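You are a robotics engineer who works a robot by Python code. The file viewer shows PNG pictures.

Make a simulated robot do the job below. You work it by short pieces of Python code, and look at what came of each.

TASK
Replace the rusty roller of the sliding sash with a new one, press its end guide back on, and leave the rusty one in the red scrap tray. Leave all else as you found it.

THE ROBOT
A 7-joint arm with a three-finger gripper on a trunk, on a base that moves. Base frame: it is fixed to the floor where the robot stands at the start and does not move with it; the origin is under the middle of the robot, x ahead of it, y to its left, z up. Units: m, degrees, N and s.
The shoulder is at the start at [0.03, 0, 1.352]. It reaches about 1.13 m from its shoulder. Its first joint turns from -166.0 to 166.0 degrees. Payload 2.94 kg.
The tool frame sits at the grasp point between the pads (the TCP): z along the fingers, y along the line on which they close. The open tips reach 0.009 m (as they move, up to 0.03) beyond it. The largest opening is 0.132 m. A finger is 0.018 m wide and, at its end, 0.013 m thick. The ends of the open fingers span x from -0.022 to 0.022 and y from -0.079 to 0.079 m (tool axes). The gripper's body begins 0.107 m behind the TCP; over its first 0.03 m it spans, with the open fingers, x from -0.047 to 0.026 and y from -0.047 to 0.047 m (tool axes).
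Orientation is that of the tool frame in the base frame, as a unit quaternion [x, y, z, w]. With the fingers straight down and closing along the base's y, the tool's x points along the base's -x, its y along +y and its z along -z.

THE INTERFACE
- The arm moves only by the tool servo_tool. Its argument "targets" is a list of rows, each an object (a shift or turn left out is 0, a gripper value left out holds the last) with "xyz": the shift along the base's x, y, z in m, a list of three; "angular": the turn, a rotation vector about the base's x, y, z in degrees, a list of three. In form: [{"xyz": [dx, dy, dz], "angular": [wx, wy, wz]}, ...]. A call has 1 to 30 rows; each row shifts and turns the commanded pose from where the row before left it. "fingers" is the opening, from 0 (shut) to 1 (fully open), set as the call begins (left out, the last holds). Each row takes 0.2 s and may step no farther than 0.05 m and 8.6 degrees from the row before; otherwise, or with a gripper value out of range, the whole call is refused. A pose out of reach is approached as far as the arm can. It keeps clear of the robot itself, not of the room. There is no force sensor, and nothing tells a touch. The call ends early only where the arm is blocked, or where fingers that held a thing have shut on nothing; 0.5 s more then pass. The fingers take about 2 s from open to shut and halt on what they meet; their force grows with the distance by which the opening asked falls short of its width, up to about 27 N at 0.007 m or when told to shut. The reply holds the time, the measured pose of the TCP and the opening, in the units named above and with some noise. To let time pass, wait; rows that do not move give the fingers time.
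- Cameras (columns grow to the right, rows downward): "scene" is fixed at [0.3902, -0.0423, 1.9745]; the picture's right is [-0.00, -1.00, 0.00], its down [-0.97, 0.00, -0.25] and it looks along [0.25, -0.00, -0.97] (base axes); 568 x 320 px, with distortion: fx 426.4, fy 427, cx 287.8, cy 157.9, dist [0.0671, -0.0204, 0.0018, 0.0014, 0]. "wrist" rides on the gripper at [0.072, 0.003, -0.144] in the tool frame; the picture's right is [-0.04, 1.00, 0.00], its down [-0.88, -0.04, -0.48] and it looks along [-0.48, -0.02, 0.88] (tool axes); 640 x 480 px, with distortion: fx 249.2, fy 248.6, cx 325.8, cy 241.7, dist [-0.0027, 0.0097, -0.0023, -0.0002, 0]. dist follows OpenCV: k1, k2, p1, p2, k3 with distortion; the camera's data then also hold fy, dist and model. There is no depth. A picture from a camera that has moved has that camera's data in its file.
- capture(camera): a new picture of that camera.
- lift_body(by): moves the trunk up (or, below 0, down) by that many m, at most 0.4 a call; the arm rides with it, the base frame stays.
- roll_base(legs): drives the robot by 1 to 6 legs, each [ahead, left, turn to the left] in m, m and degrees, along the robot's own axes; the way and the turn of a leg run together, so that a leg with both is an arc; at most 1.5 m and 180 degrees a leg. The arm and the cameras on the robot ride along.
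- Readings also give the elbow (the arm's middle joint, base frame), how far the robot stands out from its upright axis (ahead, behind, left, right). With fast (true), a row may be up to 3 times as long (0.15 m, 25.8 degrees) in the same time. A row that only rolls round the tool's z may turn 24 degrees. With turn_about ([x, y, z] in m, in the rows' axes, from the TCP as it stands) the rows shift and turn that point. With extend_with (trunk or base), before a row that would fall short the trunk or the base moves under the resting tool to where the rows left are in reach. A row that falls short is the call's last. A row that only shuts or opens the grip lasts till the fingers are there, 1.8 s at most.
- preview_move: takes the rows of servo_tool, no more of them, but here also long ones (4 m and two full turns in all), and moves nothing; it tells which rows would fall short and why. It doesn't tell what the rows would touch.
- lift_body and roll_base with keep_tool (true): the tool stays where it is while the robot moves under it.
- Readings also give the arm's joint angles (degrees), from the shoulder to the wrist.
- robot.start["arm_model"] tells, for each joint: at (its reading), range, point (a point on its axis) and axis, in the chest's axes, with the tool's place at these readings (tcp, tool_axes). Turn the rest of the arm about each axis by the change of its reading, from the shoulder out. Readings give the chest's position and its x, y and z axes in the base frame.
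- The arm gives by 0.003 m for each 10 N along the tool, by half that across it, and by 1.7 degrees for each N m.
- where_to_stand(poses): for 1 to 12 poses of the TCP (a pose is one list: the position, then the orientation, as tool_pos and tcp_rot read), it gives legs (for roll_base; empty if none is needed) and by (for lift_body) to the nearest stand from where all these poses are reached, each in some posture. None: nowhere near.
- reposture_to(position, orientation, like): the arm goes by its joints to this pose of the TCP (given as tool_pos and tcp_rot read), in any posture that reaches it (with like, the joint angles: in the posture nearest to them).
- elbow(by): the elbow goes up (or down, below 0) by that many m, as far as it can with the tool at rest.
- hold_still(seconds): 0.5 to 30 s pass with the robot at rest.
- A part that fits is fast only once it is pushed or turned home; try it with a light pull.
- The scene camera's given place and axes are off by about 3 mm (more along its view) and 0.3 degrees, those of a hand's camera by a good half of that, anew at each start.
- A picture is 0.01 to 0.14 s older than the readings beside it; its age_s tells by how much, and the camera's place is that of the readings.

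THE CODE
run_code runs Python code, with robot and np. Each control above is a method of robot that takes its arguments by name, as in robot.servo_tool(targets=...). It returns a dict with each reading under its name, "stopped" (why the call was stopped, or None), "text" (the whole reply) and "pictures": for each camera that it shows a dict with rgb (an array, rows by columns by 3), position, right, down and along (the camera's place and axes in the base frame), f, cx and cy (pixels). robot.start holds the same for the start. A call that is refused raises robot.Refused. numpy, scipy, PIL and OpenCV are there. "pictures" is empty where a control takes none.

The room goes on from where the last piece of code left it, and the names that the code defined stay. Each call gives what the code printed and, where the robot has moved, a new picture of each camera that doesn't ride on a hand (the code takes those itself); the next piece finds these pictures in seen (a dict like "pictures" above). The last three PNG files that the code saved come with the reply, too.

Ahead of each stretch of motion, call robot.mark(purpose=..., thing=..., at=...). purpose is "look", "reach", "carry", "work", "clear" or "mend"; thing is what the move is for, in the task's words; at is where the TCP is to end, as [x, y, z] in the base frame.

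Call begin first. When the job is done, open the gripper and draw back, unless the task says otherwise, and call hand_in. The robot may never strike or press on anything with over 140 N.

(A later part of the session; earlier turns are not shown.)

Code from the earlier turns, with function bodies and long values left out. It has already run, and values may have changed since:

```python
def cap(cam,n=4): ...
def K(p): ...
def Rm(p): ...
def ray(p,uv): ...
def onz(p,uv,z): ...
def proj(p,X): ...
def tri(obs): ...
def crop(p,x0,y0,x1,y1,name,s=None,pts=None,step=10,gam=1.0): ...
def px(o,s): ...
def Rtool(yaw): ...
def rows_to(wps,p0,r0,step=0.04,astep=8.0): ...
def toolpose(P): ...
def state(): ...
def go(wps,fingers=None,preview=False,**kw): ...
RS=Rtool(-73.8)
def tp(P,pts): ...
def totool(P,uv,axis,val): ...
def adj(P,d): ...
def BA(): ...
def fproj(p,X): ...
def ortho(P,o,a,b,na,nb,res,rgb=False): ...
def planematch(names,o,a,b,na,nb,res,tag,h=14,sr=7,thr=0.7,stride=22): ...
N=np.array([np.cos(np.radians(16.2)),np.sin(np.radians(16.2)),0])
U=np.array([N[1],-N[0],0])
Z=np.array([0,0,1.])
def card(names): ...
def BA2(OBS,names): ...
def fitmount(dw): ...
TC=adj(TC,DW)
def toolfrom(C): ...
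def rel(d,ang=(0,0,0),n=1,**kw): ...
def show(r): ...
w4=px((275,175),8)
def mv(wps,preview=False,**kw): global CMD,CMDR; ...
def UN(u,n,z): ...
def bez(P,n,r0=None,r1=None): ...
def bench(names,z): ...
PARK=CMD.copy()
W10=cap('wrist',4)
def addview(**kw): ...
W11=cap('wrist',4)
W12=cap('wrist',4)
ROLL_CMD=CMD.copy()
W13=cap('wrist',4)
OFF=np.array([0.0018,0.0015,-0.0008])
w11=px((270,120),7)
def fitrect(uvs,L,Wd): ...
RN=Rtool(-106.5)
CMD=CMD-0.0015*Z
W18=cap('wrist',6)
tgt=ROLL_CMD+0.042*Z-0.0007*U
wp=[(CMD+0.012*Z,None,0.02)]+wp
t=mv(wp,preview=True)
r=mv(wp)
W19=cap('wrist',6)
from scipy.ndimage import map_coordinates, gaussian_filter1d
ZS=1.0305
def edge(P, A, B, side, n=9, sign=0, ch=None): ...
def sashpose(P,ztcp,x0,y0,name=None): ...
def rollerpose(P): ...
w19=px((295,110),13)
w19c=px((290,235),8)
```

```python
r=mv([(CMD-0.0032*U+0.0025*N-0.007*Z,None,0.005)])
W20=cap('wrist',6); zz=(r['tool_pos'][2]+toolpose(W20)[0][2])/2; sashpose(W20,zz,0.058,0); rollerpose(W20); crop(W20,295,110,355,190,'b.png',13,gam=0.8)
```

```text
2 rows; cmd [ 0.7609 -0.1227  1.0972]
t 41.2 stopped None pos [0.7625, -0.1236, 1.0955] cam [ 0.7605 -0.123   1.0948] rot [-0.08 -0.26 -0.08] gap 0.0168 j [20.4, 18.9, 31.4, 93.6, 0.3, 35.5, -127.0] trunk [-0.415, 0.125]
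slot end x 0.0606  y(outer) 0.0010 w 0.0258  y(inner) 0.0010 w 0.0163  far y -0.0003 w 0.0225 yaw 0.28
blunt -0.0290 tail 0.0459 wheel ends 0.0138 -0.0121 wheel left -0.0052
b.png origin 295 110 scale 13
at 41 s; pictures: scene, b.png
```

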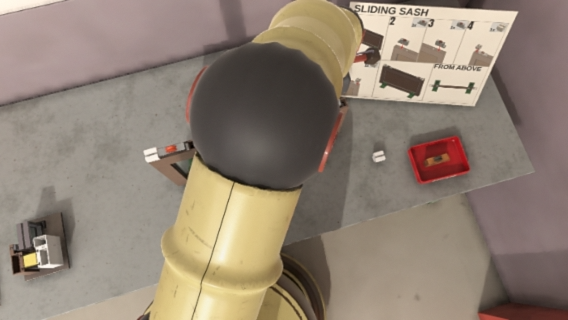

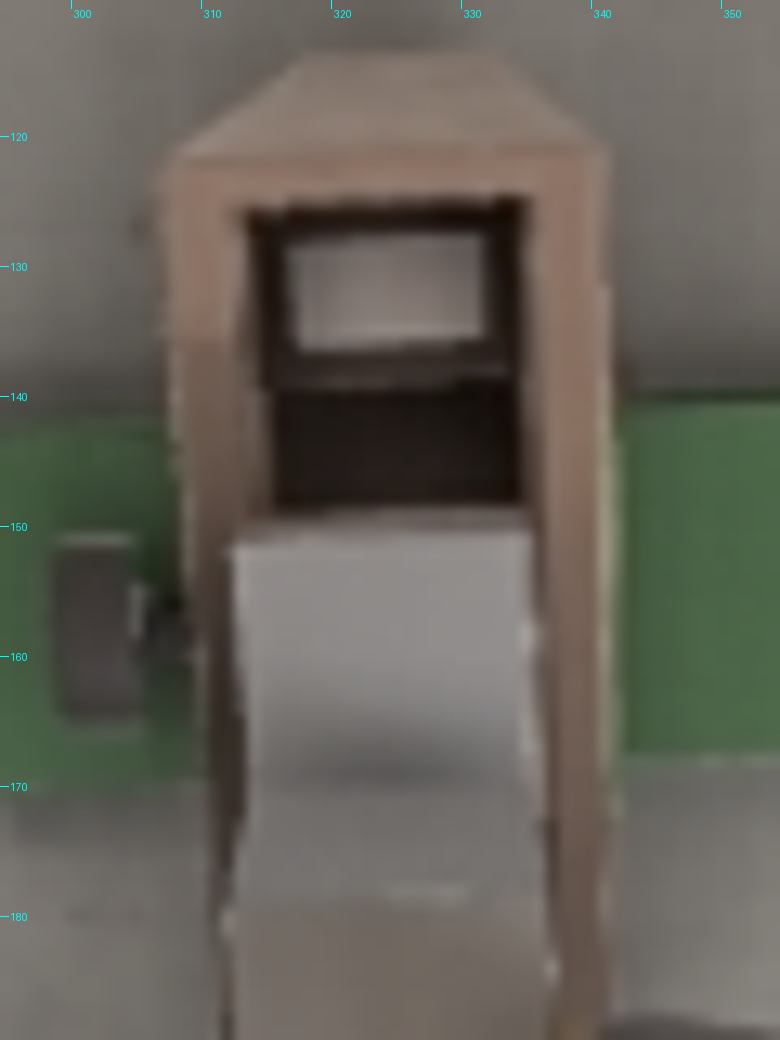

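```python
r=mv([(CMD+0.0021*U-0.0008*N-0.001*Z,None,0.0007)])
W21=cap('wrist',6); zz=(r['tool_pos'][2]+toolpose(W21)[0][2])/2; sashpose(W21,zz,0.058,0); crop(W21,295,110,355,190,'b.png',13,gam=0.8); crop(W21,290,235,370,365,'c.png',8,gam=0.8)
```

```text
4 rows; cmd [ 0.7608 -0.1249  1.0962]
t 42.3 stopped None pos [0.7649, -0.124, 1.0948] cam [ 0.7643 -0.1234  1.0937] rot [-0.03 -0.31 -0.08] gap 0.0168 j [20.5, 19.3, 31.3, 93.2, 0.3, 35.7, -127.0] trunk [-0.415, 0.125]
slot end x 0.0589  y(outer) -0.0009 w 0.0248  y(inner) 0.0025 w 0.0173  far y 0.0027 w 0.0267 yaw -0.82
b.png origin 295 110 scale 13
c.png origin 290 235 scale 8
at 42 s; pictures: scene, b.png, c.png
```

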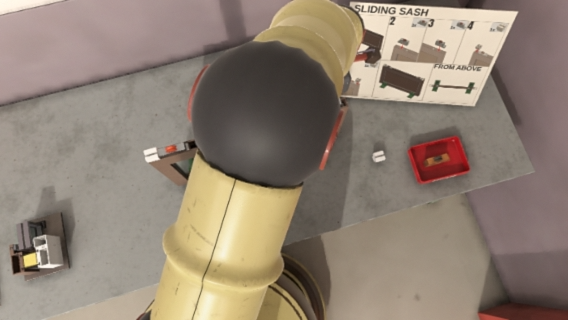

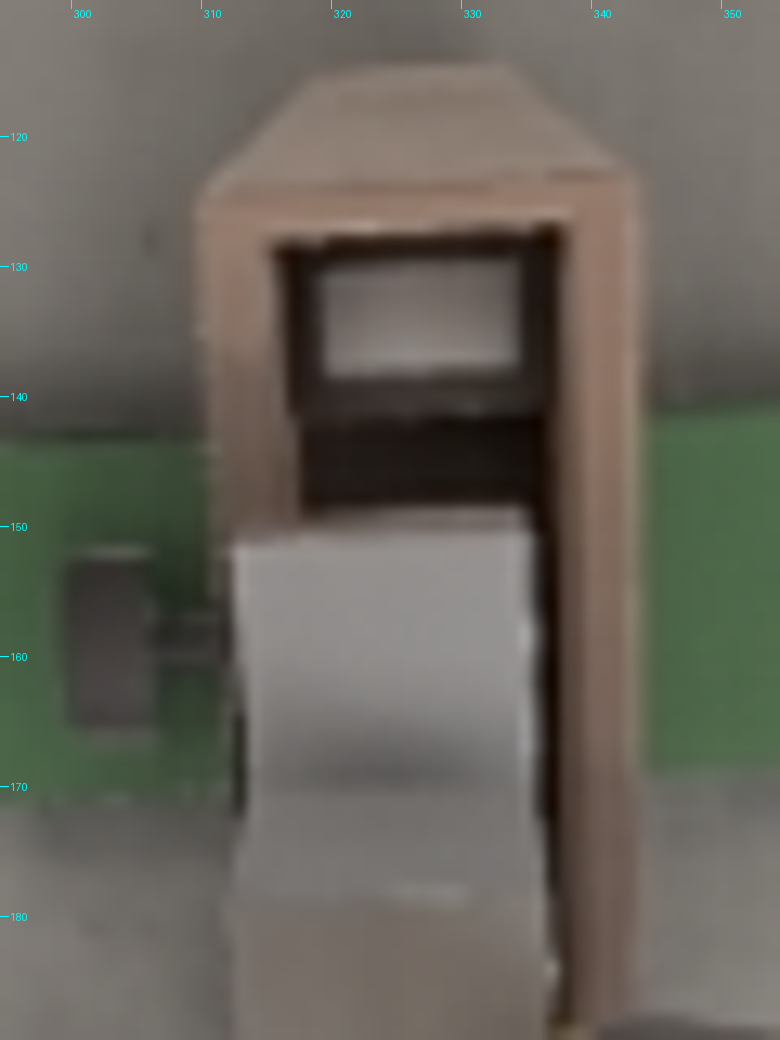

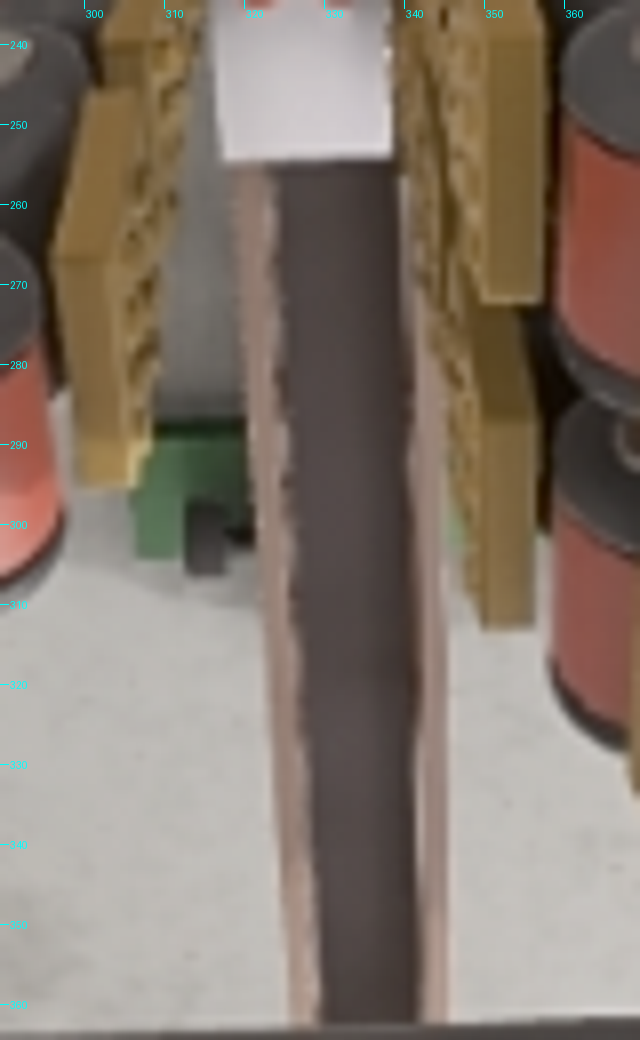

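```python
print(r['text'])
def meas(r,x0=0.058,y0=0.0):
    P=cap('wrist',6); zz=(r['tool_pos'][2]+toolpose(P)[0][2])/2; o=sashpose(P,zz,x0,y0); return P,o
r=robot.hold_still(seconds=0.8); print(r['text']); W22,o=meas(r,0.058,0.002)
```

```text
time: 42.3
tool_pos: [0.7649, -0.124, 1.0948]
tcp_rot: [0.799, -0.601, 0.001, -0.002]
finger_gap: 0.0168
joint angles: [20.5, 19.3, 31.3, 93.2, 0.3, 35.7, -127.0]
elbow: [0.4958, -0.0248, 1.6764]
joints allow a turn about the tool's z of: [290.0, -40.0]
trunk travel left (down, up): [-0.415, 0.125]
robot x, y, heading: [0.2114, 0.071, -0.4]
stands out: [0.616, 0.286, 0.27, 0.288]
chest position: [0.2166, 0.0704, 1.3527]
chest axes: [[1.0, -0.0033, -0.0047], [0.0033, 1.0, 0.0006], [0.0047, -0.0007, 1.0]]
time: 43.1
tool_pos: [0.765, -0.1241, 1.0949]
tcp_rot: [0.799, -0.601, 0.002, -0.002]
finger_gap: 0.0168
joint angles: [20.5, 19.3, 31.3, 93.2, 0.3, 35.7, -127.0]
elbow: [0.4958, -0.0248, 1.6764]
trunk travel left (down, up): [-0.415, 0.125]
robot x, y, heading: [0.2114, 0.071, -0.4]
stands out: [0.616, 0.286, 0.27, 0.288]
chest position: [0.2166, 0.0704, 1.3527]
chest axes: [[1.0, -0.0033, -0.0047], [0.0033, 1.0, 0.0007], [0.0047, -0.0007, 1.0]]
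slot end x 0.0588  y(outer) 0.0030 w 0.0260  y(inner) 0.0028 w 0.0167  far y 0.0033 w 0.0256 yaw -0.07
at 43 s; pictures: scene
```

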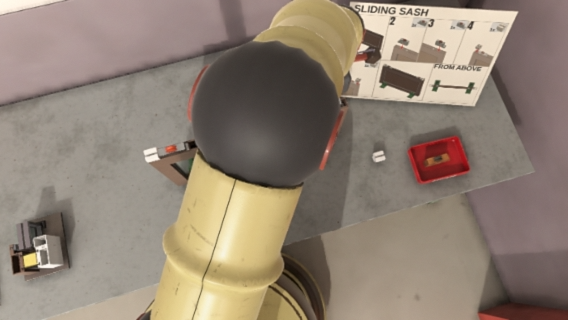

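```python
r=mv([(CMD+0.0008*U-0.0026*N-0.0005*Z,None,0.001)])
W23,o=meas(r,0.058,0.0); crop(W23,295,110,355,190,'b.png',13,gam=0.8)
```

```text
3 rows; cmd [ 0.7585 -0.1264  1.0957]
t 44.0 stopped None pos [0.7624, -0.1257, 1.0944] cam [ 0.761  -0.1268  1.0936] rot [-0.01 -0.32 -0.14] gap 0.0168 j [20.7, 19.1, 31.4, 93.4, 0.3, 35.5, -127.3] trunk [-0.415, 0.125]
slot end x 0.0578  y(outer) 0.0002 w 0.0259  y(inner) 0.0005 w 0.0167  far y 0.0007 w 0.0255 yaw -0.12
b.png origin 295 110 scale 13
at 44 s; pictures: scene, b.png
```

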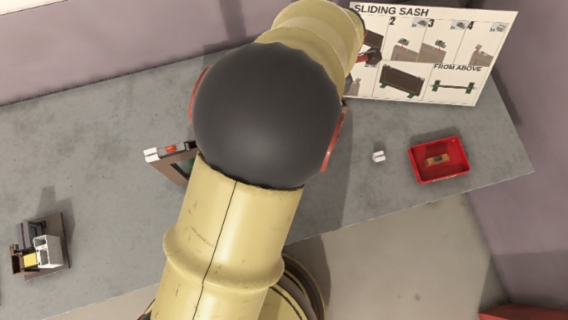

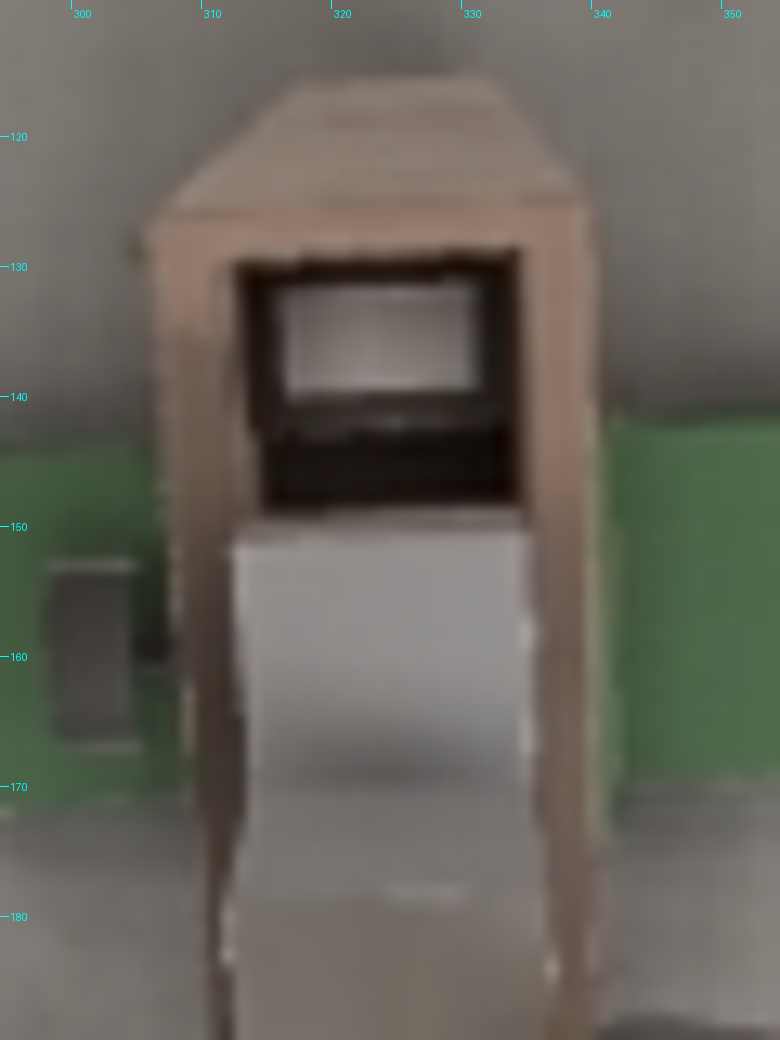

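```python
r=mv([(CMD-0.0002*N-0.008*Z,None,0.0021)])
W24,o=meas(r,0.058,0.0); rollerpose(W24); crop(W24,295,110,355,190,'b.png',13,gam=0.8); crop(W24,270,105,385,275,'a.png',6,gam=0.8)
```

```text
4 rows; cmd [ 0.7583 -0.1265  1.0877]
t 45.0 stopped None pos [0.7612, -0.1268, 1.0895] cam [ 0.7605 -0.1247  1.0879] rot [-0.15 -0.37 -0.17] gap 0.0168 j [20.7, 19.4, 31.8, 93.4, 0.3, 34.7, -127.2] trunk [-0.415, 0.125]
slot end x 0.0581  y(outer) -0.0004 w 0.0258  y(inner) -0.0003 w 0.0167  far y 0.0000 w 0.0254 yaw -0.10
blunt -0.0290 tail 0.0459 wheel ends 0.0138 -0.0121 wheel left -0.0052
b.png origin 295 110 scale 13
a.png origin 270 105 scale 6
at 45 s; pictures: scene, b.png, a.png
```

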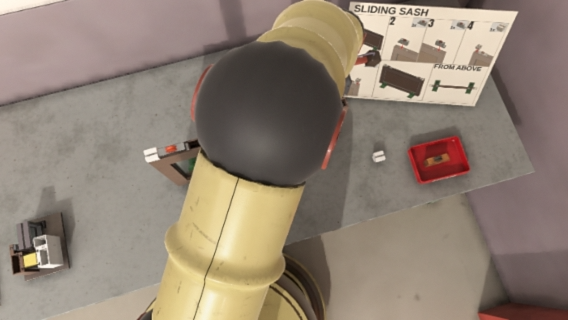

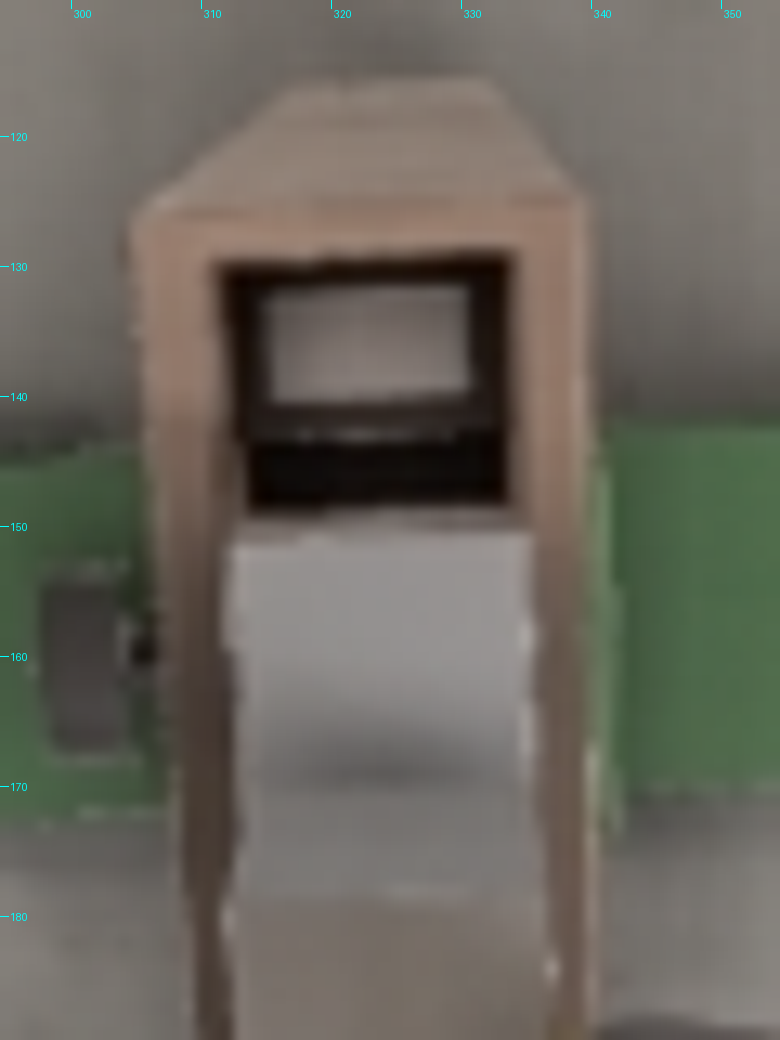

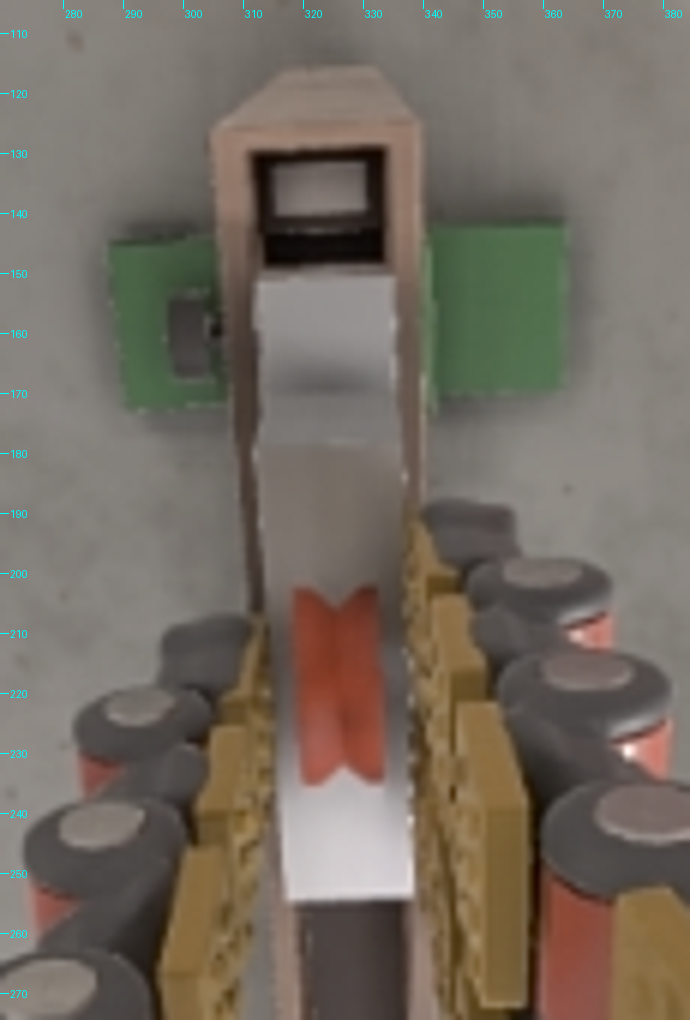

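```python
r=mv([(CMD+0.0005*N-0.0005*Z,None,0.003),(CMD+0.0005*N-0.0045*Z,None,0.0021)])
W25,o=meas(r,0.058,0.0); rollerpose(W25); crop(W25,295,110,355,190,'b.png',13,gam=0.8)
```

```text
3 rows; cmd [ 0.7588 -0.1263  1.0832]
t 45.9 stopped None pos [0.7608, -0.1267, 1.0812] cam [ 0.7625 -0.1264  1.0821] rot [-0.13 -0.27 -0.07] gap 0.0168 j [20.7, 20.0, 32.0, 93.1, 0.1, 34.3, -127.1] trunk [-0.415, 0.125]
slot end x 0.0574  y(outer) -0.0002 w 0.0257  y(inner) 0.0002 w 0.0169  far y 0.0001 w 0.0253 yaw -0.06
blunt -0.0290 tail 0.0459 wheel ends 0.0138 -0.0122 wheel left -0.0052
b.png origin 295 110 scale 13
at 46 s; pictures: scene, b.png
```

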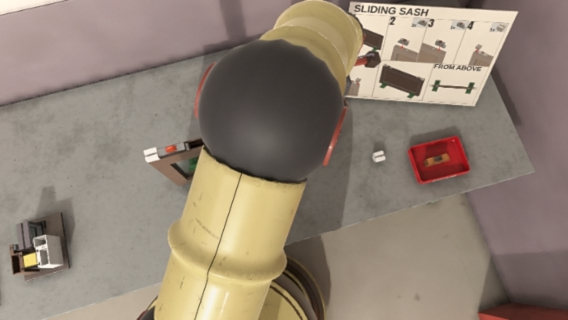

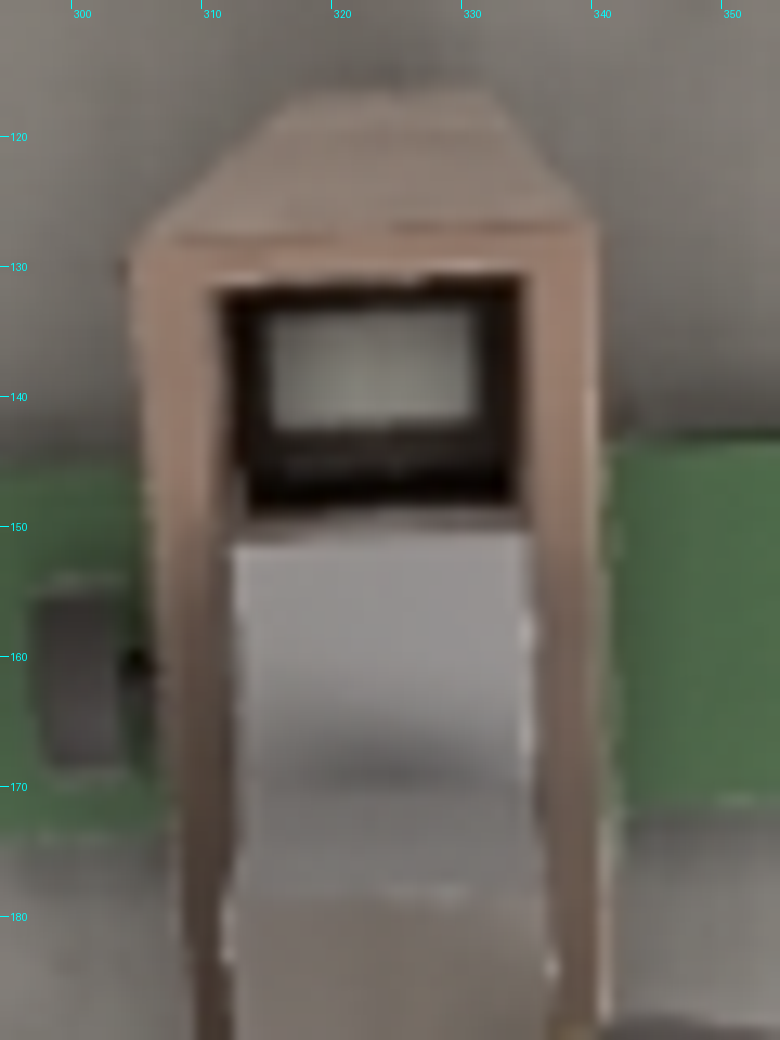

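```python
robot.mark(purpose='work',thing='new roller',at=[0.7615,-0.1255,1.061])
a=CMD-0.0009*U-0.004*Z; b=a.copy(); b[2]=1.0595
r=mv([(a,None,0.0045),(b,None,0.004)])
W26,o=meas(r,0.058,0.0); rollerpose(W26); crop(W26,270,120,385,275,'a.png',7,gam=0.7)
```

```text
6 rows; cmd [ 0.7585 -0.1255  1.0595]
t 47.2 stopped None pos [0.7629, -0.1261, 1.0631] cam [ 0.762  -0.1249  1.0629] rot [-0.09 -0.23  0.01] gap 0.0168 j [20.6, 22.0, 32.7, 92.1, 0.2, 32.7, -127.1] trunk [-0.415, 0.125]
slot end x 0.0574  y(outer) 0.0007 w 0.0258  y(inner) 0.0009 w 0.0169  far y 0.0006 w 0.0253 yaw 0.02
blunt -0.0290 tail 0.0446 wheel ends 0.0138 -0.0122 wheel left -0.0052
a.png origin 270 120 scale 7
at 47 s; pictures: scene, a.png
```

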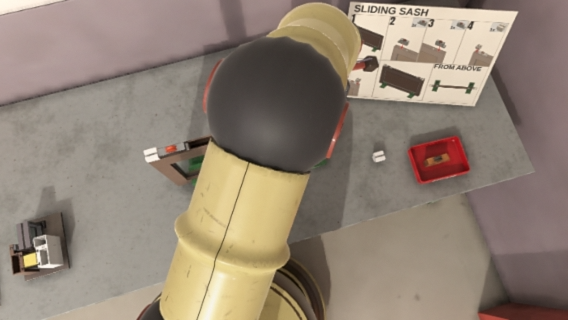

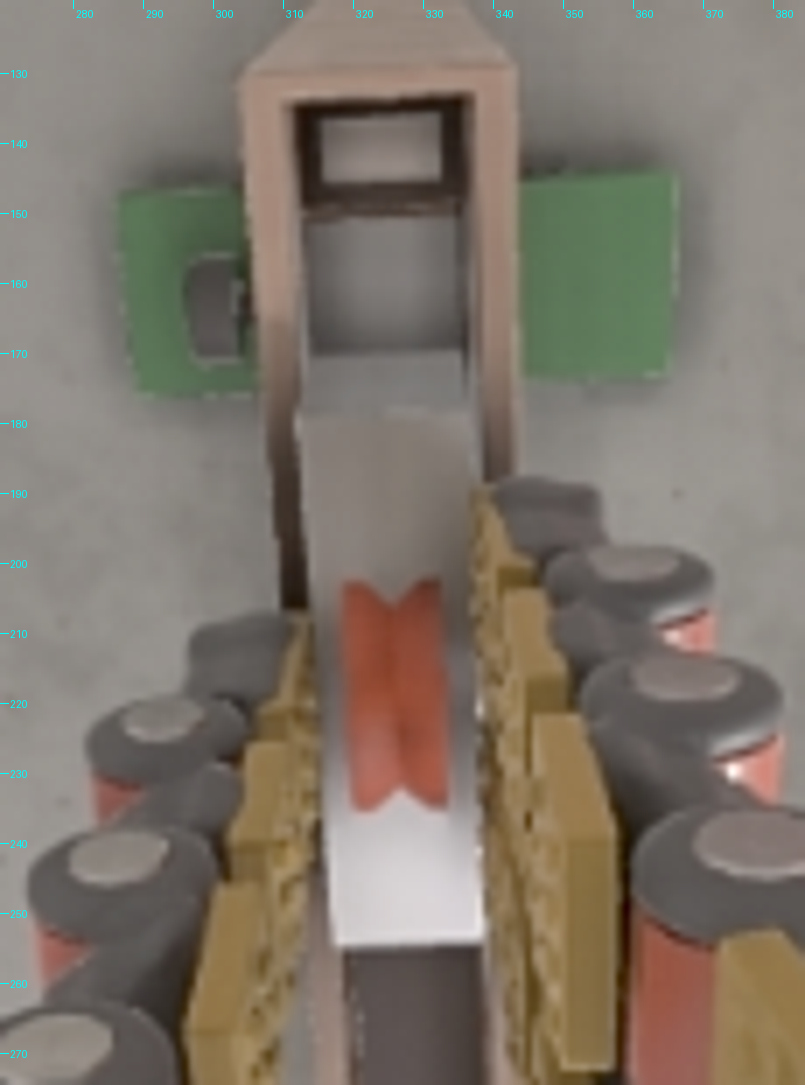

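```python
r=mv([(CMD-0.003*Z-0.0004*U,None,0.002)])
W27,o=meas(r,0.058,0.0); rollerpose(W27); crop(W27,270,120,385,275,'a.png',7,gam=0.7)
```

```text
2 rows; cmd [ 0.7584 -0.1251  1.0565]
t 47.8 stopped None pos [0.7629, -0.126, 1.0631] cam [ 0.762  -0.1249  1.0629] rot [-0.1  -0.28 -0.01] gap 0.0168 j [20.6, 22.1, 32.7, 91.9, 0.2, 32.8, -127.1] trunk [-0.415, 0.125]
slot end x 0.0574  y(outer) 0.0006 w 0.0258  y(inner) 0.0009 w 0.0168  far y 0.0007 w 0.0253 yaw -0.01
blunt -0.0290 tail 0.0446 wheel ends 0.0137 -0.0121 wheel left -0.0052
a.png origin 270 120 scale 7
at 48 s; pictures: scene, a.png
```

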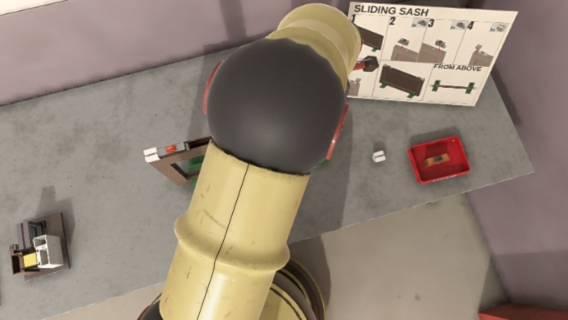

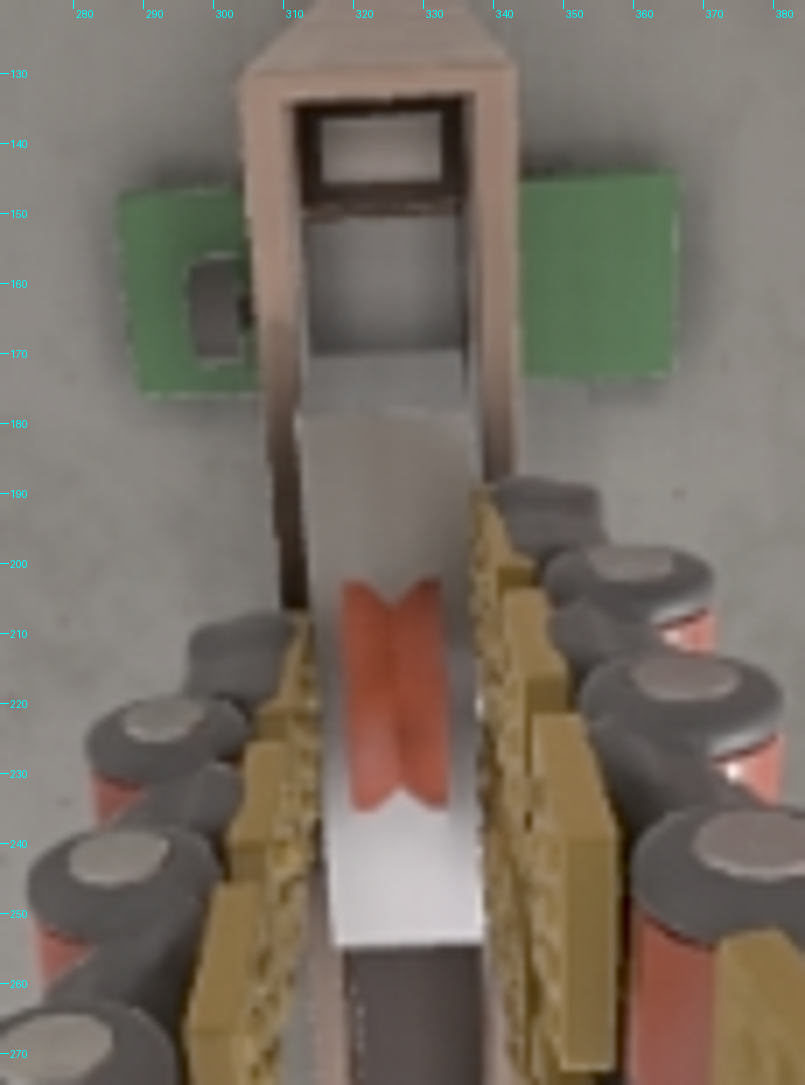

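```python
a=CMD.copy()+0.0006*U+0.0005*N; a[2]=1.0668
r=mv([(a,None,0.0036)])
W28,o=meas(r,0.058,0.0); rollerpose(W28); crop(W28,270,120,385,275,'a.png',7,gam=0.7)
```

```text
3 rows; cmd [ 0.7591 -0.1255  1.0668]
t 48.8 stopped None pos [0.7623, -0.1267, 1.0659] cam [ 0.7629 -0.1261  1.0653] rot [-0.35 -0.45 -0.08] gap 0.0168 j [20.6, 21.4, 32.8, 92.6, -0.1, 32.5, -126.8] trunk [-0.415, 0.125]
slot end x 0.0573  y(outer) 0.0007 w 0.0259  y(inner) 0.0010 w 0.0174  far y 0.0005 w 0.0254 yaw 0.03
blunt -0.0290 tail 0.0446 wheel ends 0.0138 -0.0122 wheel left -0.0052
a.png origin 270 120 scale 7
at 49 s; pictures: scene, a.png
```

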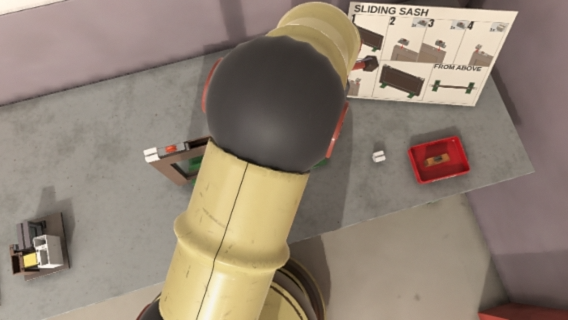

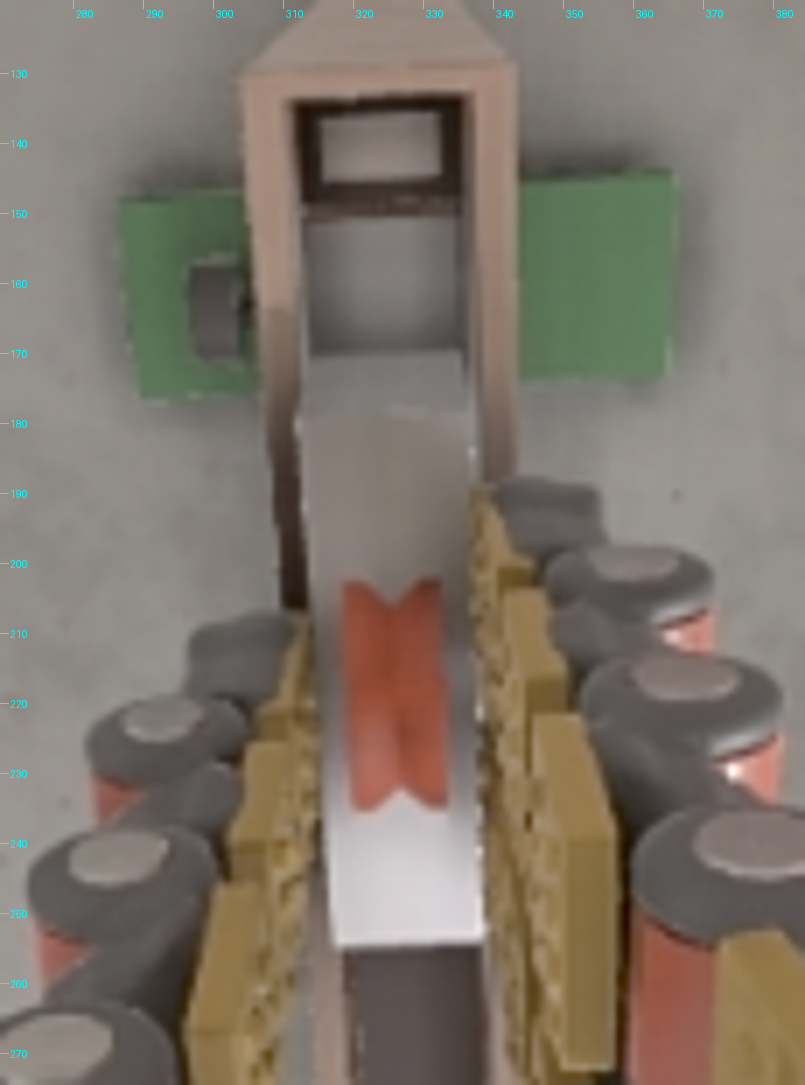

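```python
robot.mark(purpose='work',thing='new roller',at=[0.7622,-0.1255,1.063])
a=CMD.copy(); a[2]=1.0875
b=CMD-0.0008*U-0.0006*N; b[2]=1.066
c=b.copy(); c[2]=1.0545
r=mv([(a,None,0.0075),(a,None),(b,None,0.0045),(c,None,0.003)])
W29,o=meas(r,0.058,0.0); rollerpose(W29); crop(W29,270,120,385,275,'a.png',7,gam=0.7)
```

```text
13 rows; cmd [ 0.7583 -0.1249  1.0545]
t 51.6 stopped None pos [0.7628, -0.1267, 1.063] cam [ 0.7625 -0.125   1.0637] rot [-0.27 -0.53 -0.09] gap 0.0168 j [20.5, 22.0, 32.9, 92.0, -0.1, 32.5, -126.8] trunk [-0.415, 0.125]
slot end x 0.0574  y(outer) 0.0006 w 0.0259  y(inner) 0.0010 w 0.0172  far y 0.0003 w 0.0253 yaw 0.07
blunt -0.0291 tail 0.0445 wheel ends 0.0138 -0.0122 wheel left -0.0052
a.png origin 270 120 scale 7
at 52 s; pictures: scene, a.png
```

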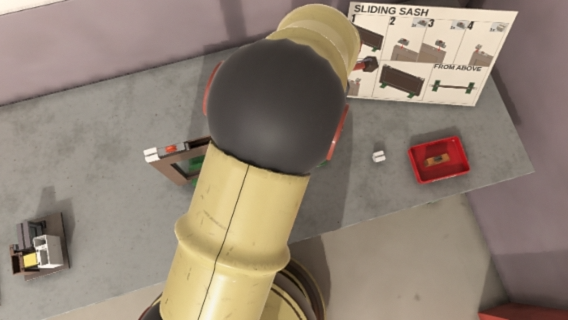

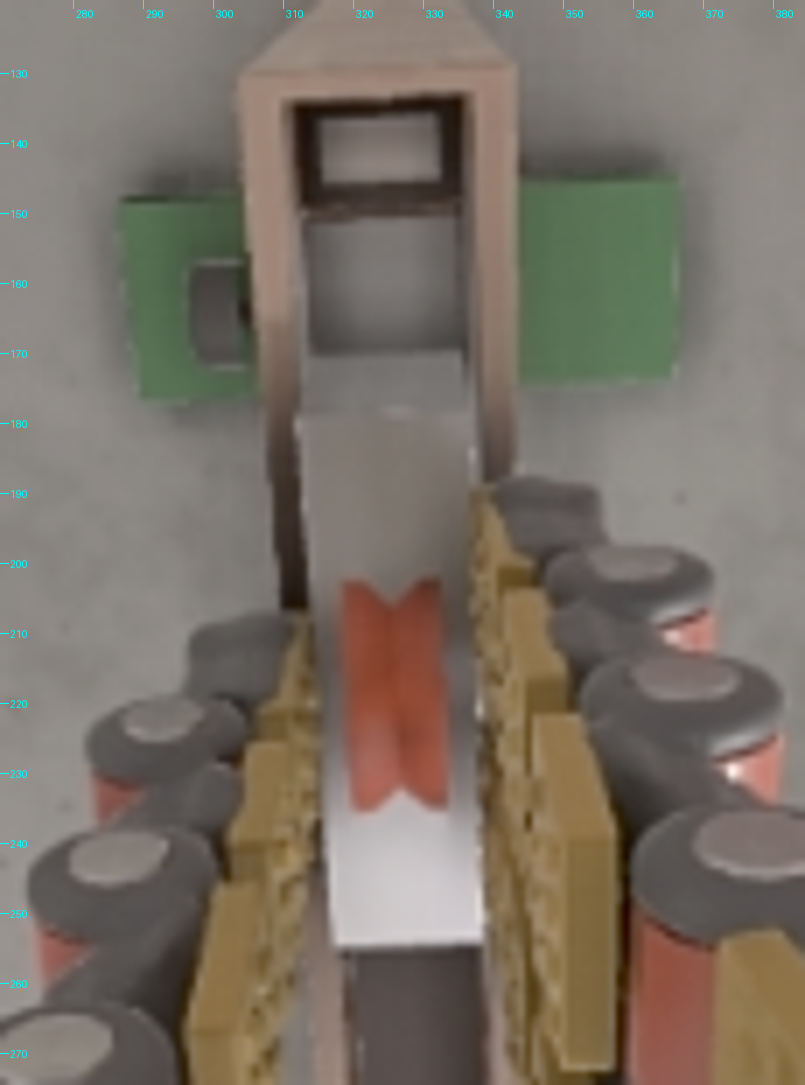

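```python
robot.mark(purpose='clear',thing='new roller',at=[0.762,-0.1255,1.09])
a=CMD.copy(); a[2]=1.0625
r=mv([(a,None,0.01),(a,None),(a,None),(a,None)],fingers=0.33)
W30,o=meas(r,0.058,0.0); rollerpose(W30); crop(W30,270,120,385,275,'a.png',7,gam=0.7)
```

```text
4 rows; cmd [ 0.7583 -0.1249  1.0625]
t 52.6 stopped None pos [0.7595, -0.1241, 1.061] cam [ 0.7606 -0.1234  1.0604] rot [-0.21 -0.01 -0.09] gap 0.0431 j [20.4, 21.7, 33.0, 92.4, -0.3, 32.4, -126.5] trunk [-0.415, 0.125]
slot end x 0.0604  y(outer) -0.0010 w 0.0255  y(inner) -0.0007 w 0.0166  far y -0.0011 w 0.0254 yaw 0.00
blunt -0.0274 tail 0.0473 wheel ends 0.0152 -0.0104 wheel left -0.0062
a.png origin 270 120 scale 7
at 53 s; pictures: scene, a.png
```

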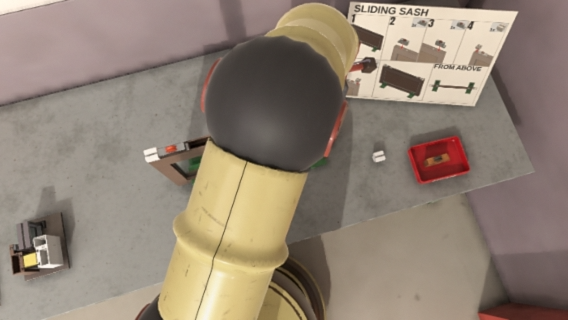

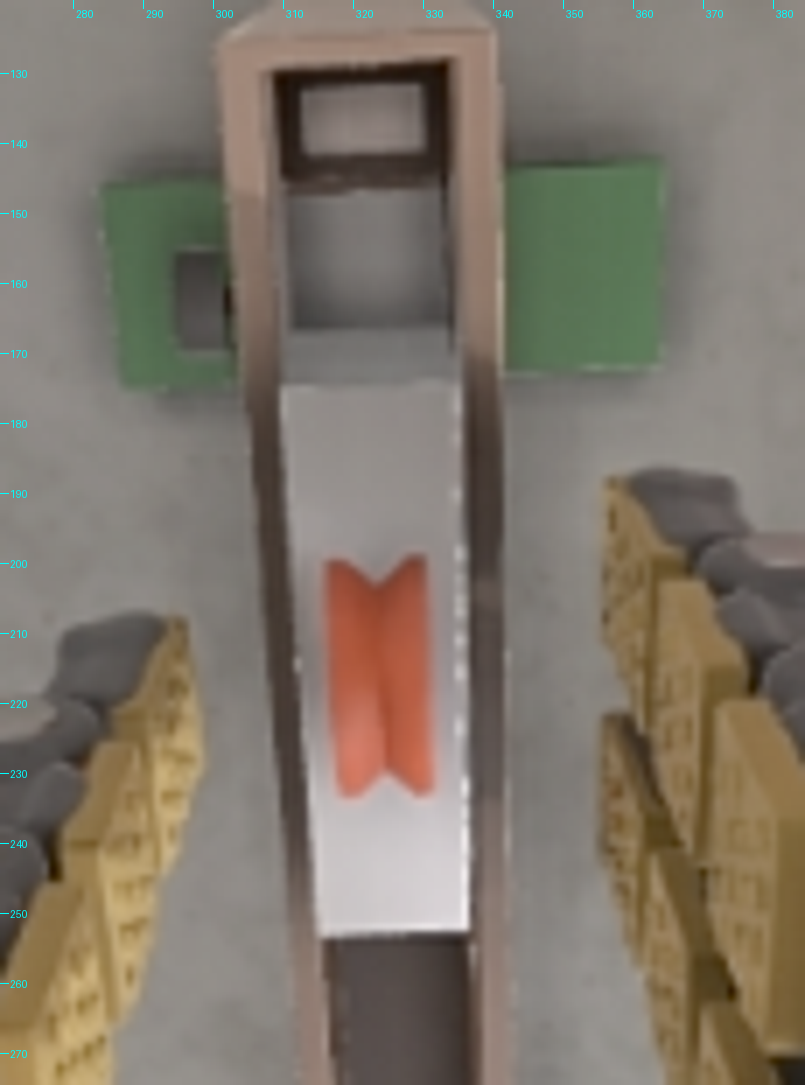

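```python
a=CMD+0.022*Z
wp=[(a,None,0.03)]+bez([a,UN(0.40,0.66,1.18),UN(0.51,0.595,1.12),PARK+0.035*Z],None)+[(PARK+0.022*Z,None,0.007)]
print(np.array([[w[0]@U,w[0]@N,w[0][2]] for w in wp]))
assert all(w[0][2]>1.08 for w in wp if w[0]@U<0.43)
robot.mark(purpose='reach',thing='end guide',at=(PARK+OFF).tolist())
r=mv(wp)
W31=cap('wrist',6); crop(W31,275,175,385,305,'a.png',8)
```

```text
[[0.3315 0.6933 1.0845]
 [0.3576 0.6802 1.112 ]
 [0.3905 0.6627 1.126 ]
 [0.4247 0.6439 1.1184]
 [0.4515 0.6287 1.0929]
 [0.4701 0.618  1.059 ]
 [0.4828 0.6106 1.0216]
 [0.4913 0.6055 0.9825]
 [0.4967 0.6023 0.9428]
 [0.4996 0.6004 0.9027]
 [0.5006 0.5997 0.8624]
 [0.5    0.6    0.8222]
 [0.5    0.6    0.8092]]
14 rows; cmd [ 0.7157 -0.3128  0.8092]
t 55.8 stopped None pos [0.7209, -0.3113, 0.8067] cam [ 0.7183 -0.3115  0.8071] rot [-0.11 -0.19 -0.04] gap 0.0431 j [38.6, 54.8, 34.6, 67.9, 0.4, 22.2, -145.4] trunk [-0.415, 0.125]
a.png origin 275 175 scale 8
at 56 s; pictures: scene, a.png
```

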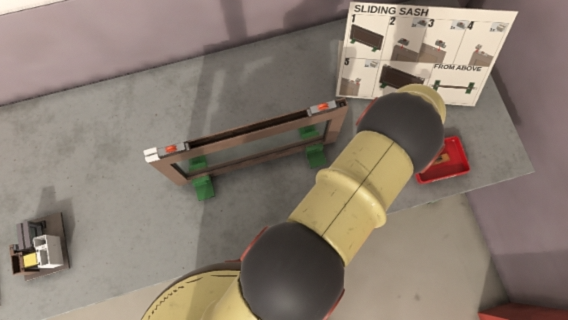

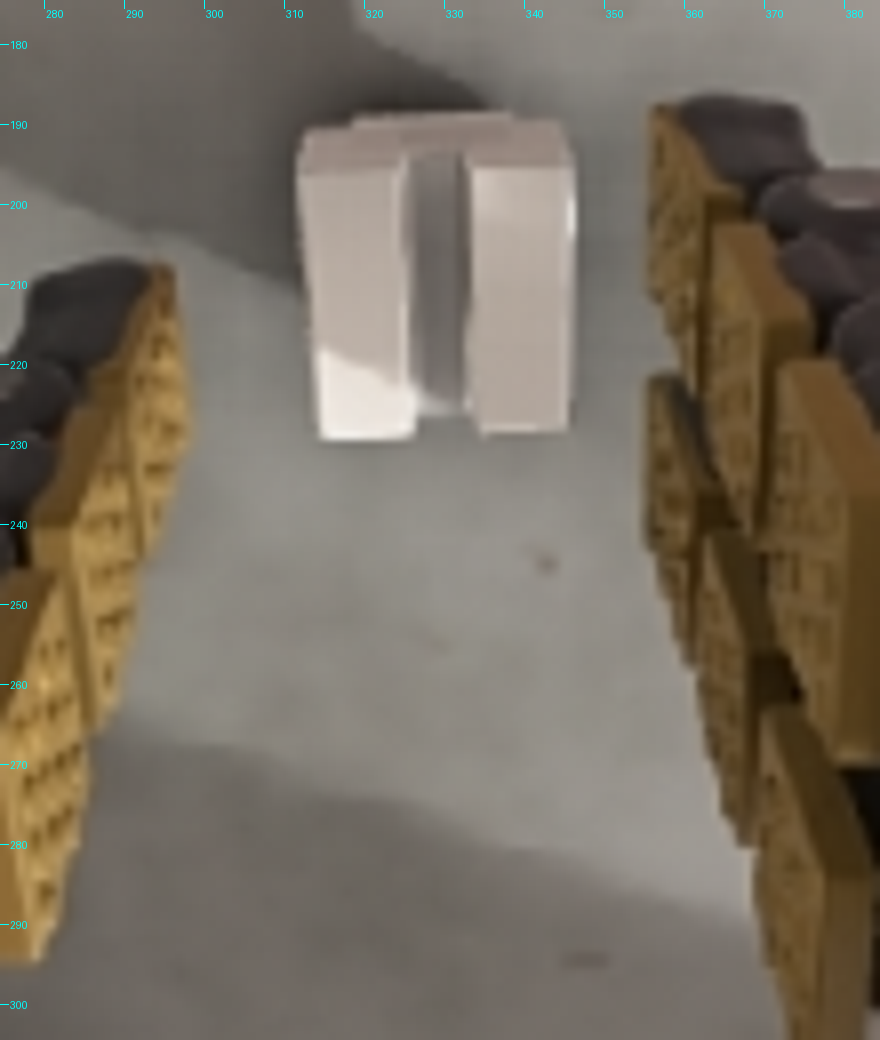

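```python
pts=np.array([onz(TC,w4(*q),0.0388) for q in [(296,176),(576,165),(571,431),(318,442)]]); print(pts,pts.mean(0))
m=pts.mean(0)
r=mv([(CMD+(m[0]-0.0005)*U-(m[1]-0.0003)*N-0.020*Z,None,0.0075)])
W32=cap('wrist',6); crop(W32,275,175,385,305,'a.png',8,pts=[w4(*q) for q in [(257,236),(560,223),(558,514),(279,523)]])
```

```text
[[ 0.0133 -0.0106  0.0388]
 [ 0.0133  0.0159  0.0388]
 [-0.0145  0.0153  0.0388]
 [-0.0146 -0.0104  0.0388]] [-0.0006  0.0025  0.0388]
3 rows; cmd [ 0.7132 -0.3123  0.7892]
t 56.8 stopped None pos [0.7158, -0.3122, 0.7869] cam [ 0.716  -0.313   0.7875] rot [-0.06 -0.26  0.02] gap 0.0431 j [38.9, 57.1, 34.6, 66.4, 0.5, 21.3, -145.7] trunk [-0.415, 0.125]
a.png origin 275 175 scale 8
at 57 s; pictures: scene, a.png
```

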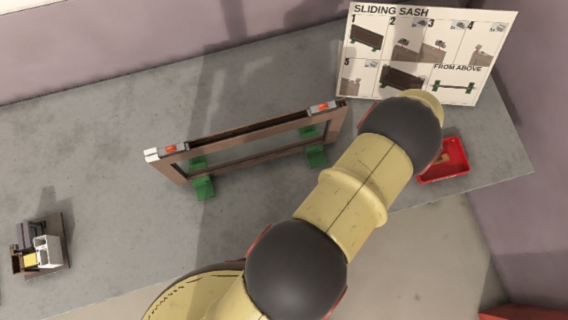

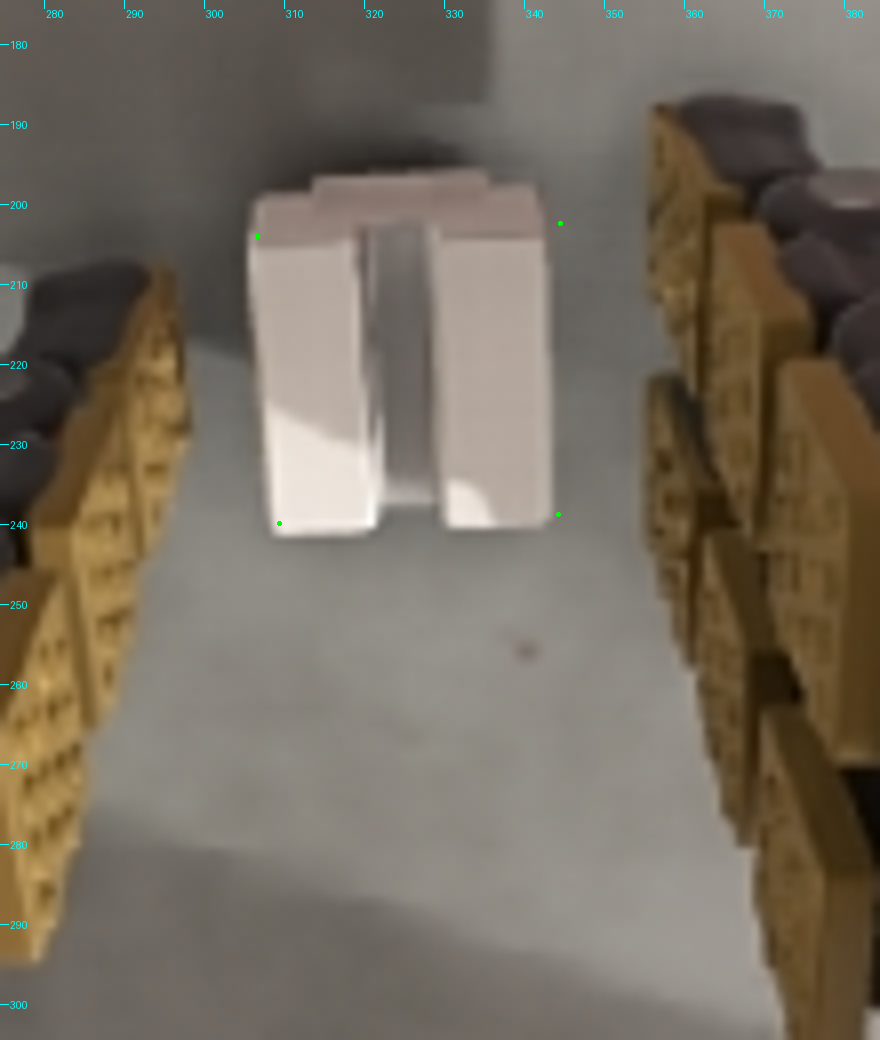

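```python
r=rel([0,0,0],fingers=0.0)
W33=cap('wrist',6); crop(W33,275,175,385,305,'a.png',8,pts=[w4(*q) for q in [(257,236),(560,223),(558,514),(279,523)]])
assert 0.024<r['finger_gap']<0.028
tgt=UN(0.3795,0.6935,1.0845)
wp=[(CMD+0.012*Z,None,0.02)]+bez([CMD+0.012*Z,UN(0.50,0.60,1.10),UN(0.44,0.65,1.17),tgt+0.016*Z],None)+[(tgt,None,0.0045)]
print(np.array([[w[0]@U,w[0]@N,w[0][2]] for w in wp]))
assert all(w[0][2]>1.097 for w in wp[:-1] if w[0]@U<0.435)
robot.mark(purpose='carry',thing='end guide',at=[0.7742,-0.1696,1.062])
r=mv(wp)
W34=cap('wrist',6); crop(W34,275,160,385,290,'b.png',8)
```

```text
t 57.9 stopped None pos [0.7153, -0.3125, 0.787] cam [ 0.7149 -0.3115  0.7885] rot [ 0.04 -0.03 -0.12] gap 0.0261 j [38.9, 57.2, 34.5, 66.2, 0.5, 21.7, -145.7] trunk [-0.415, 0.125]
a.png origin 275 175 scale 8
[[0.4989 0.5978 0.8012]
 [0.4987 0.5983 0.8394]
 [0.4977 0.5995 0.8776]
 [0.4958 0.6015 0.9157]
 [0.4927 0.6044 0.9537]
 [0.4881 0.6085 0.9914]
 [0.4815 0.6142 1.0285]
 [0.472  0.6222 1.0646]
 [0.4575 0.634  1.0979]
 [0.4347 0.6521 1.1218]
 [0.4051 0.6747 1.1214]
 [0.3795 0.6935 1.1005]
 [0.3795 0.6935 1.0845]]
16 rows; cmd [ 0.7718 -0.171   1.0845]
t 61.6 stopped None pos [0.7754, -0.1675, 1.0847] cam [ 0.7751 -0.1683  1.0847] rot [-0.04 -0.08 -0.05] gap 0.0261 j [24.2, 22.7, 31.6, 88.0, 0.3, 37.3, -130.8] trunk [-0.415, 0.125]
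b.png origin 275 160 scale 8
at 62 s; pictures: scene, a.png, b.png
```

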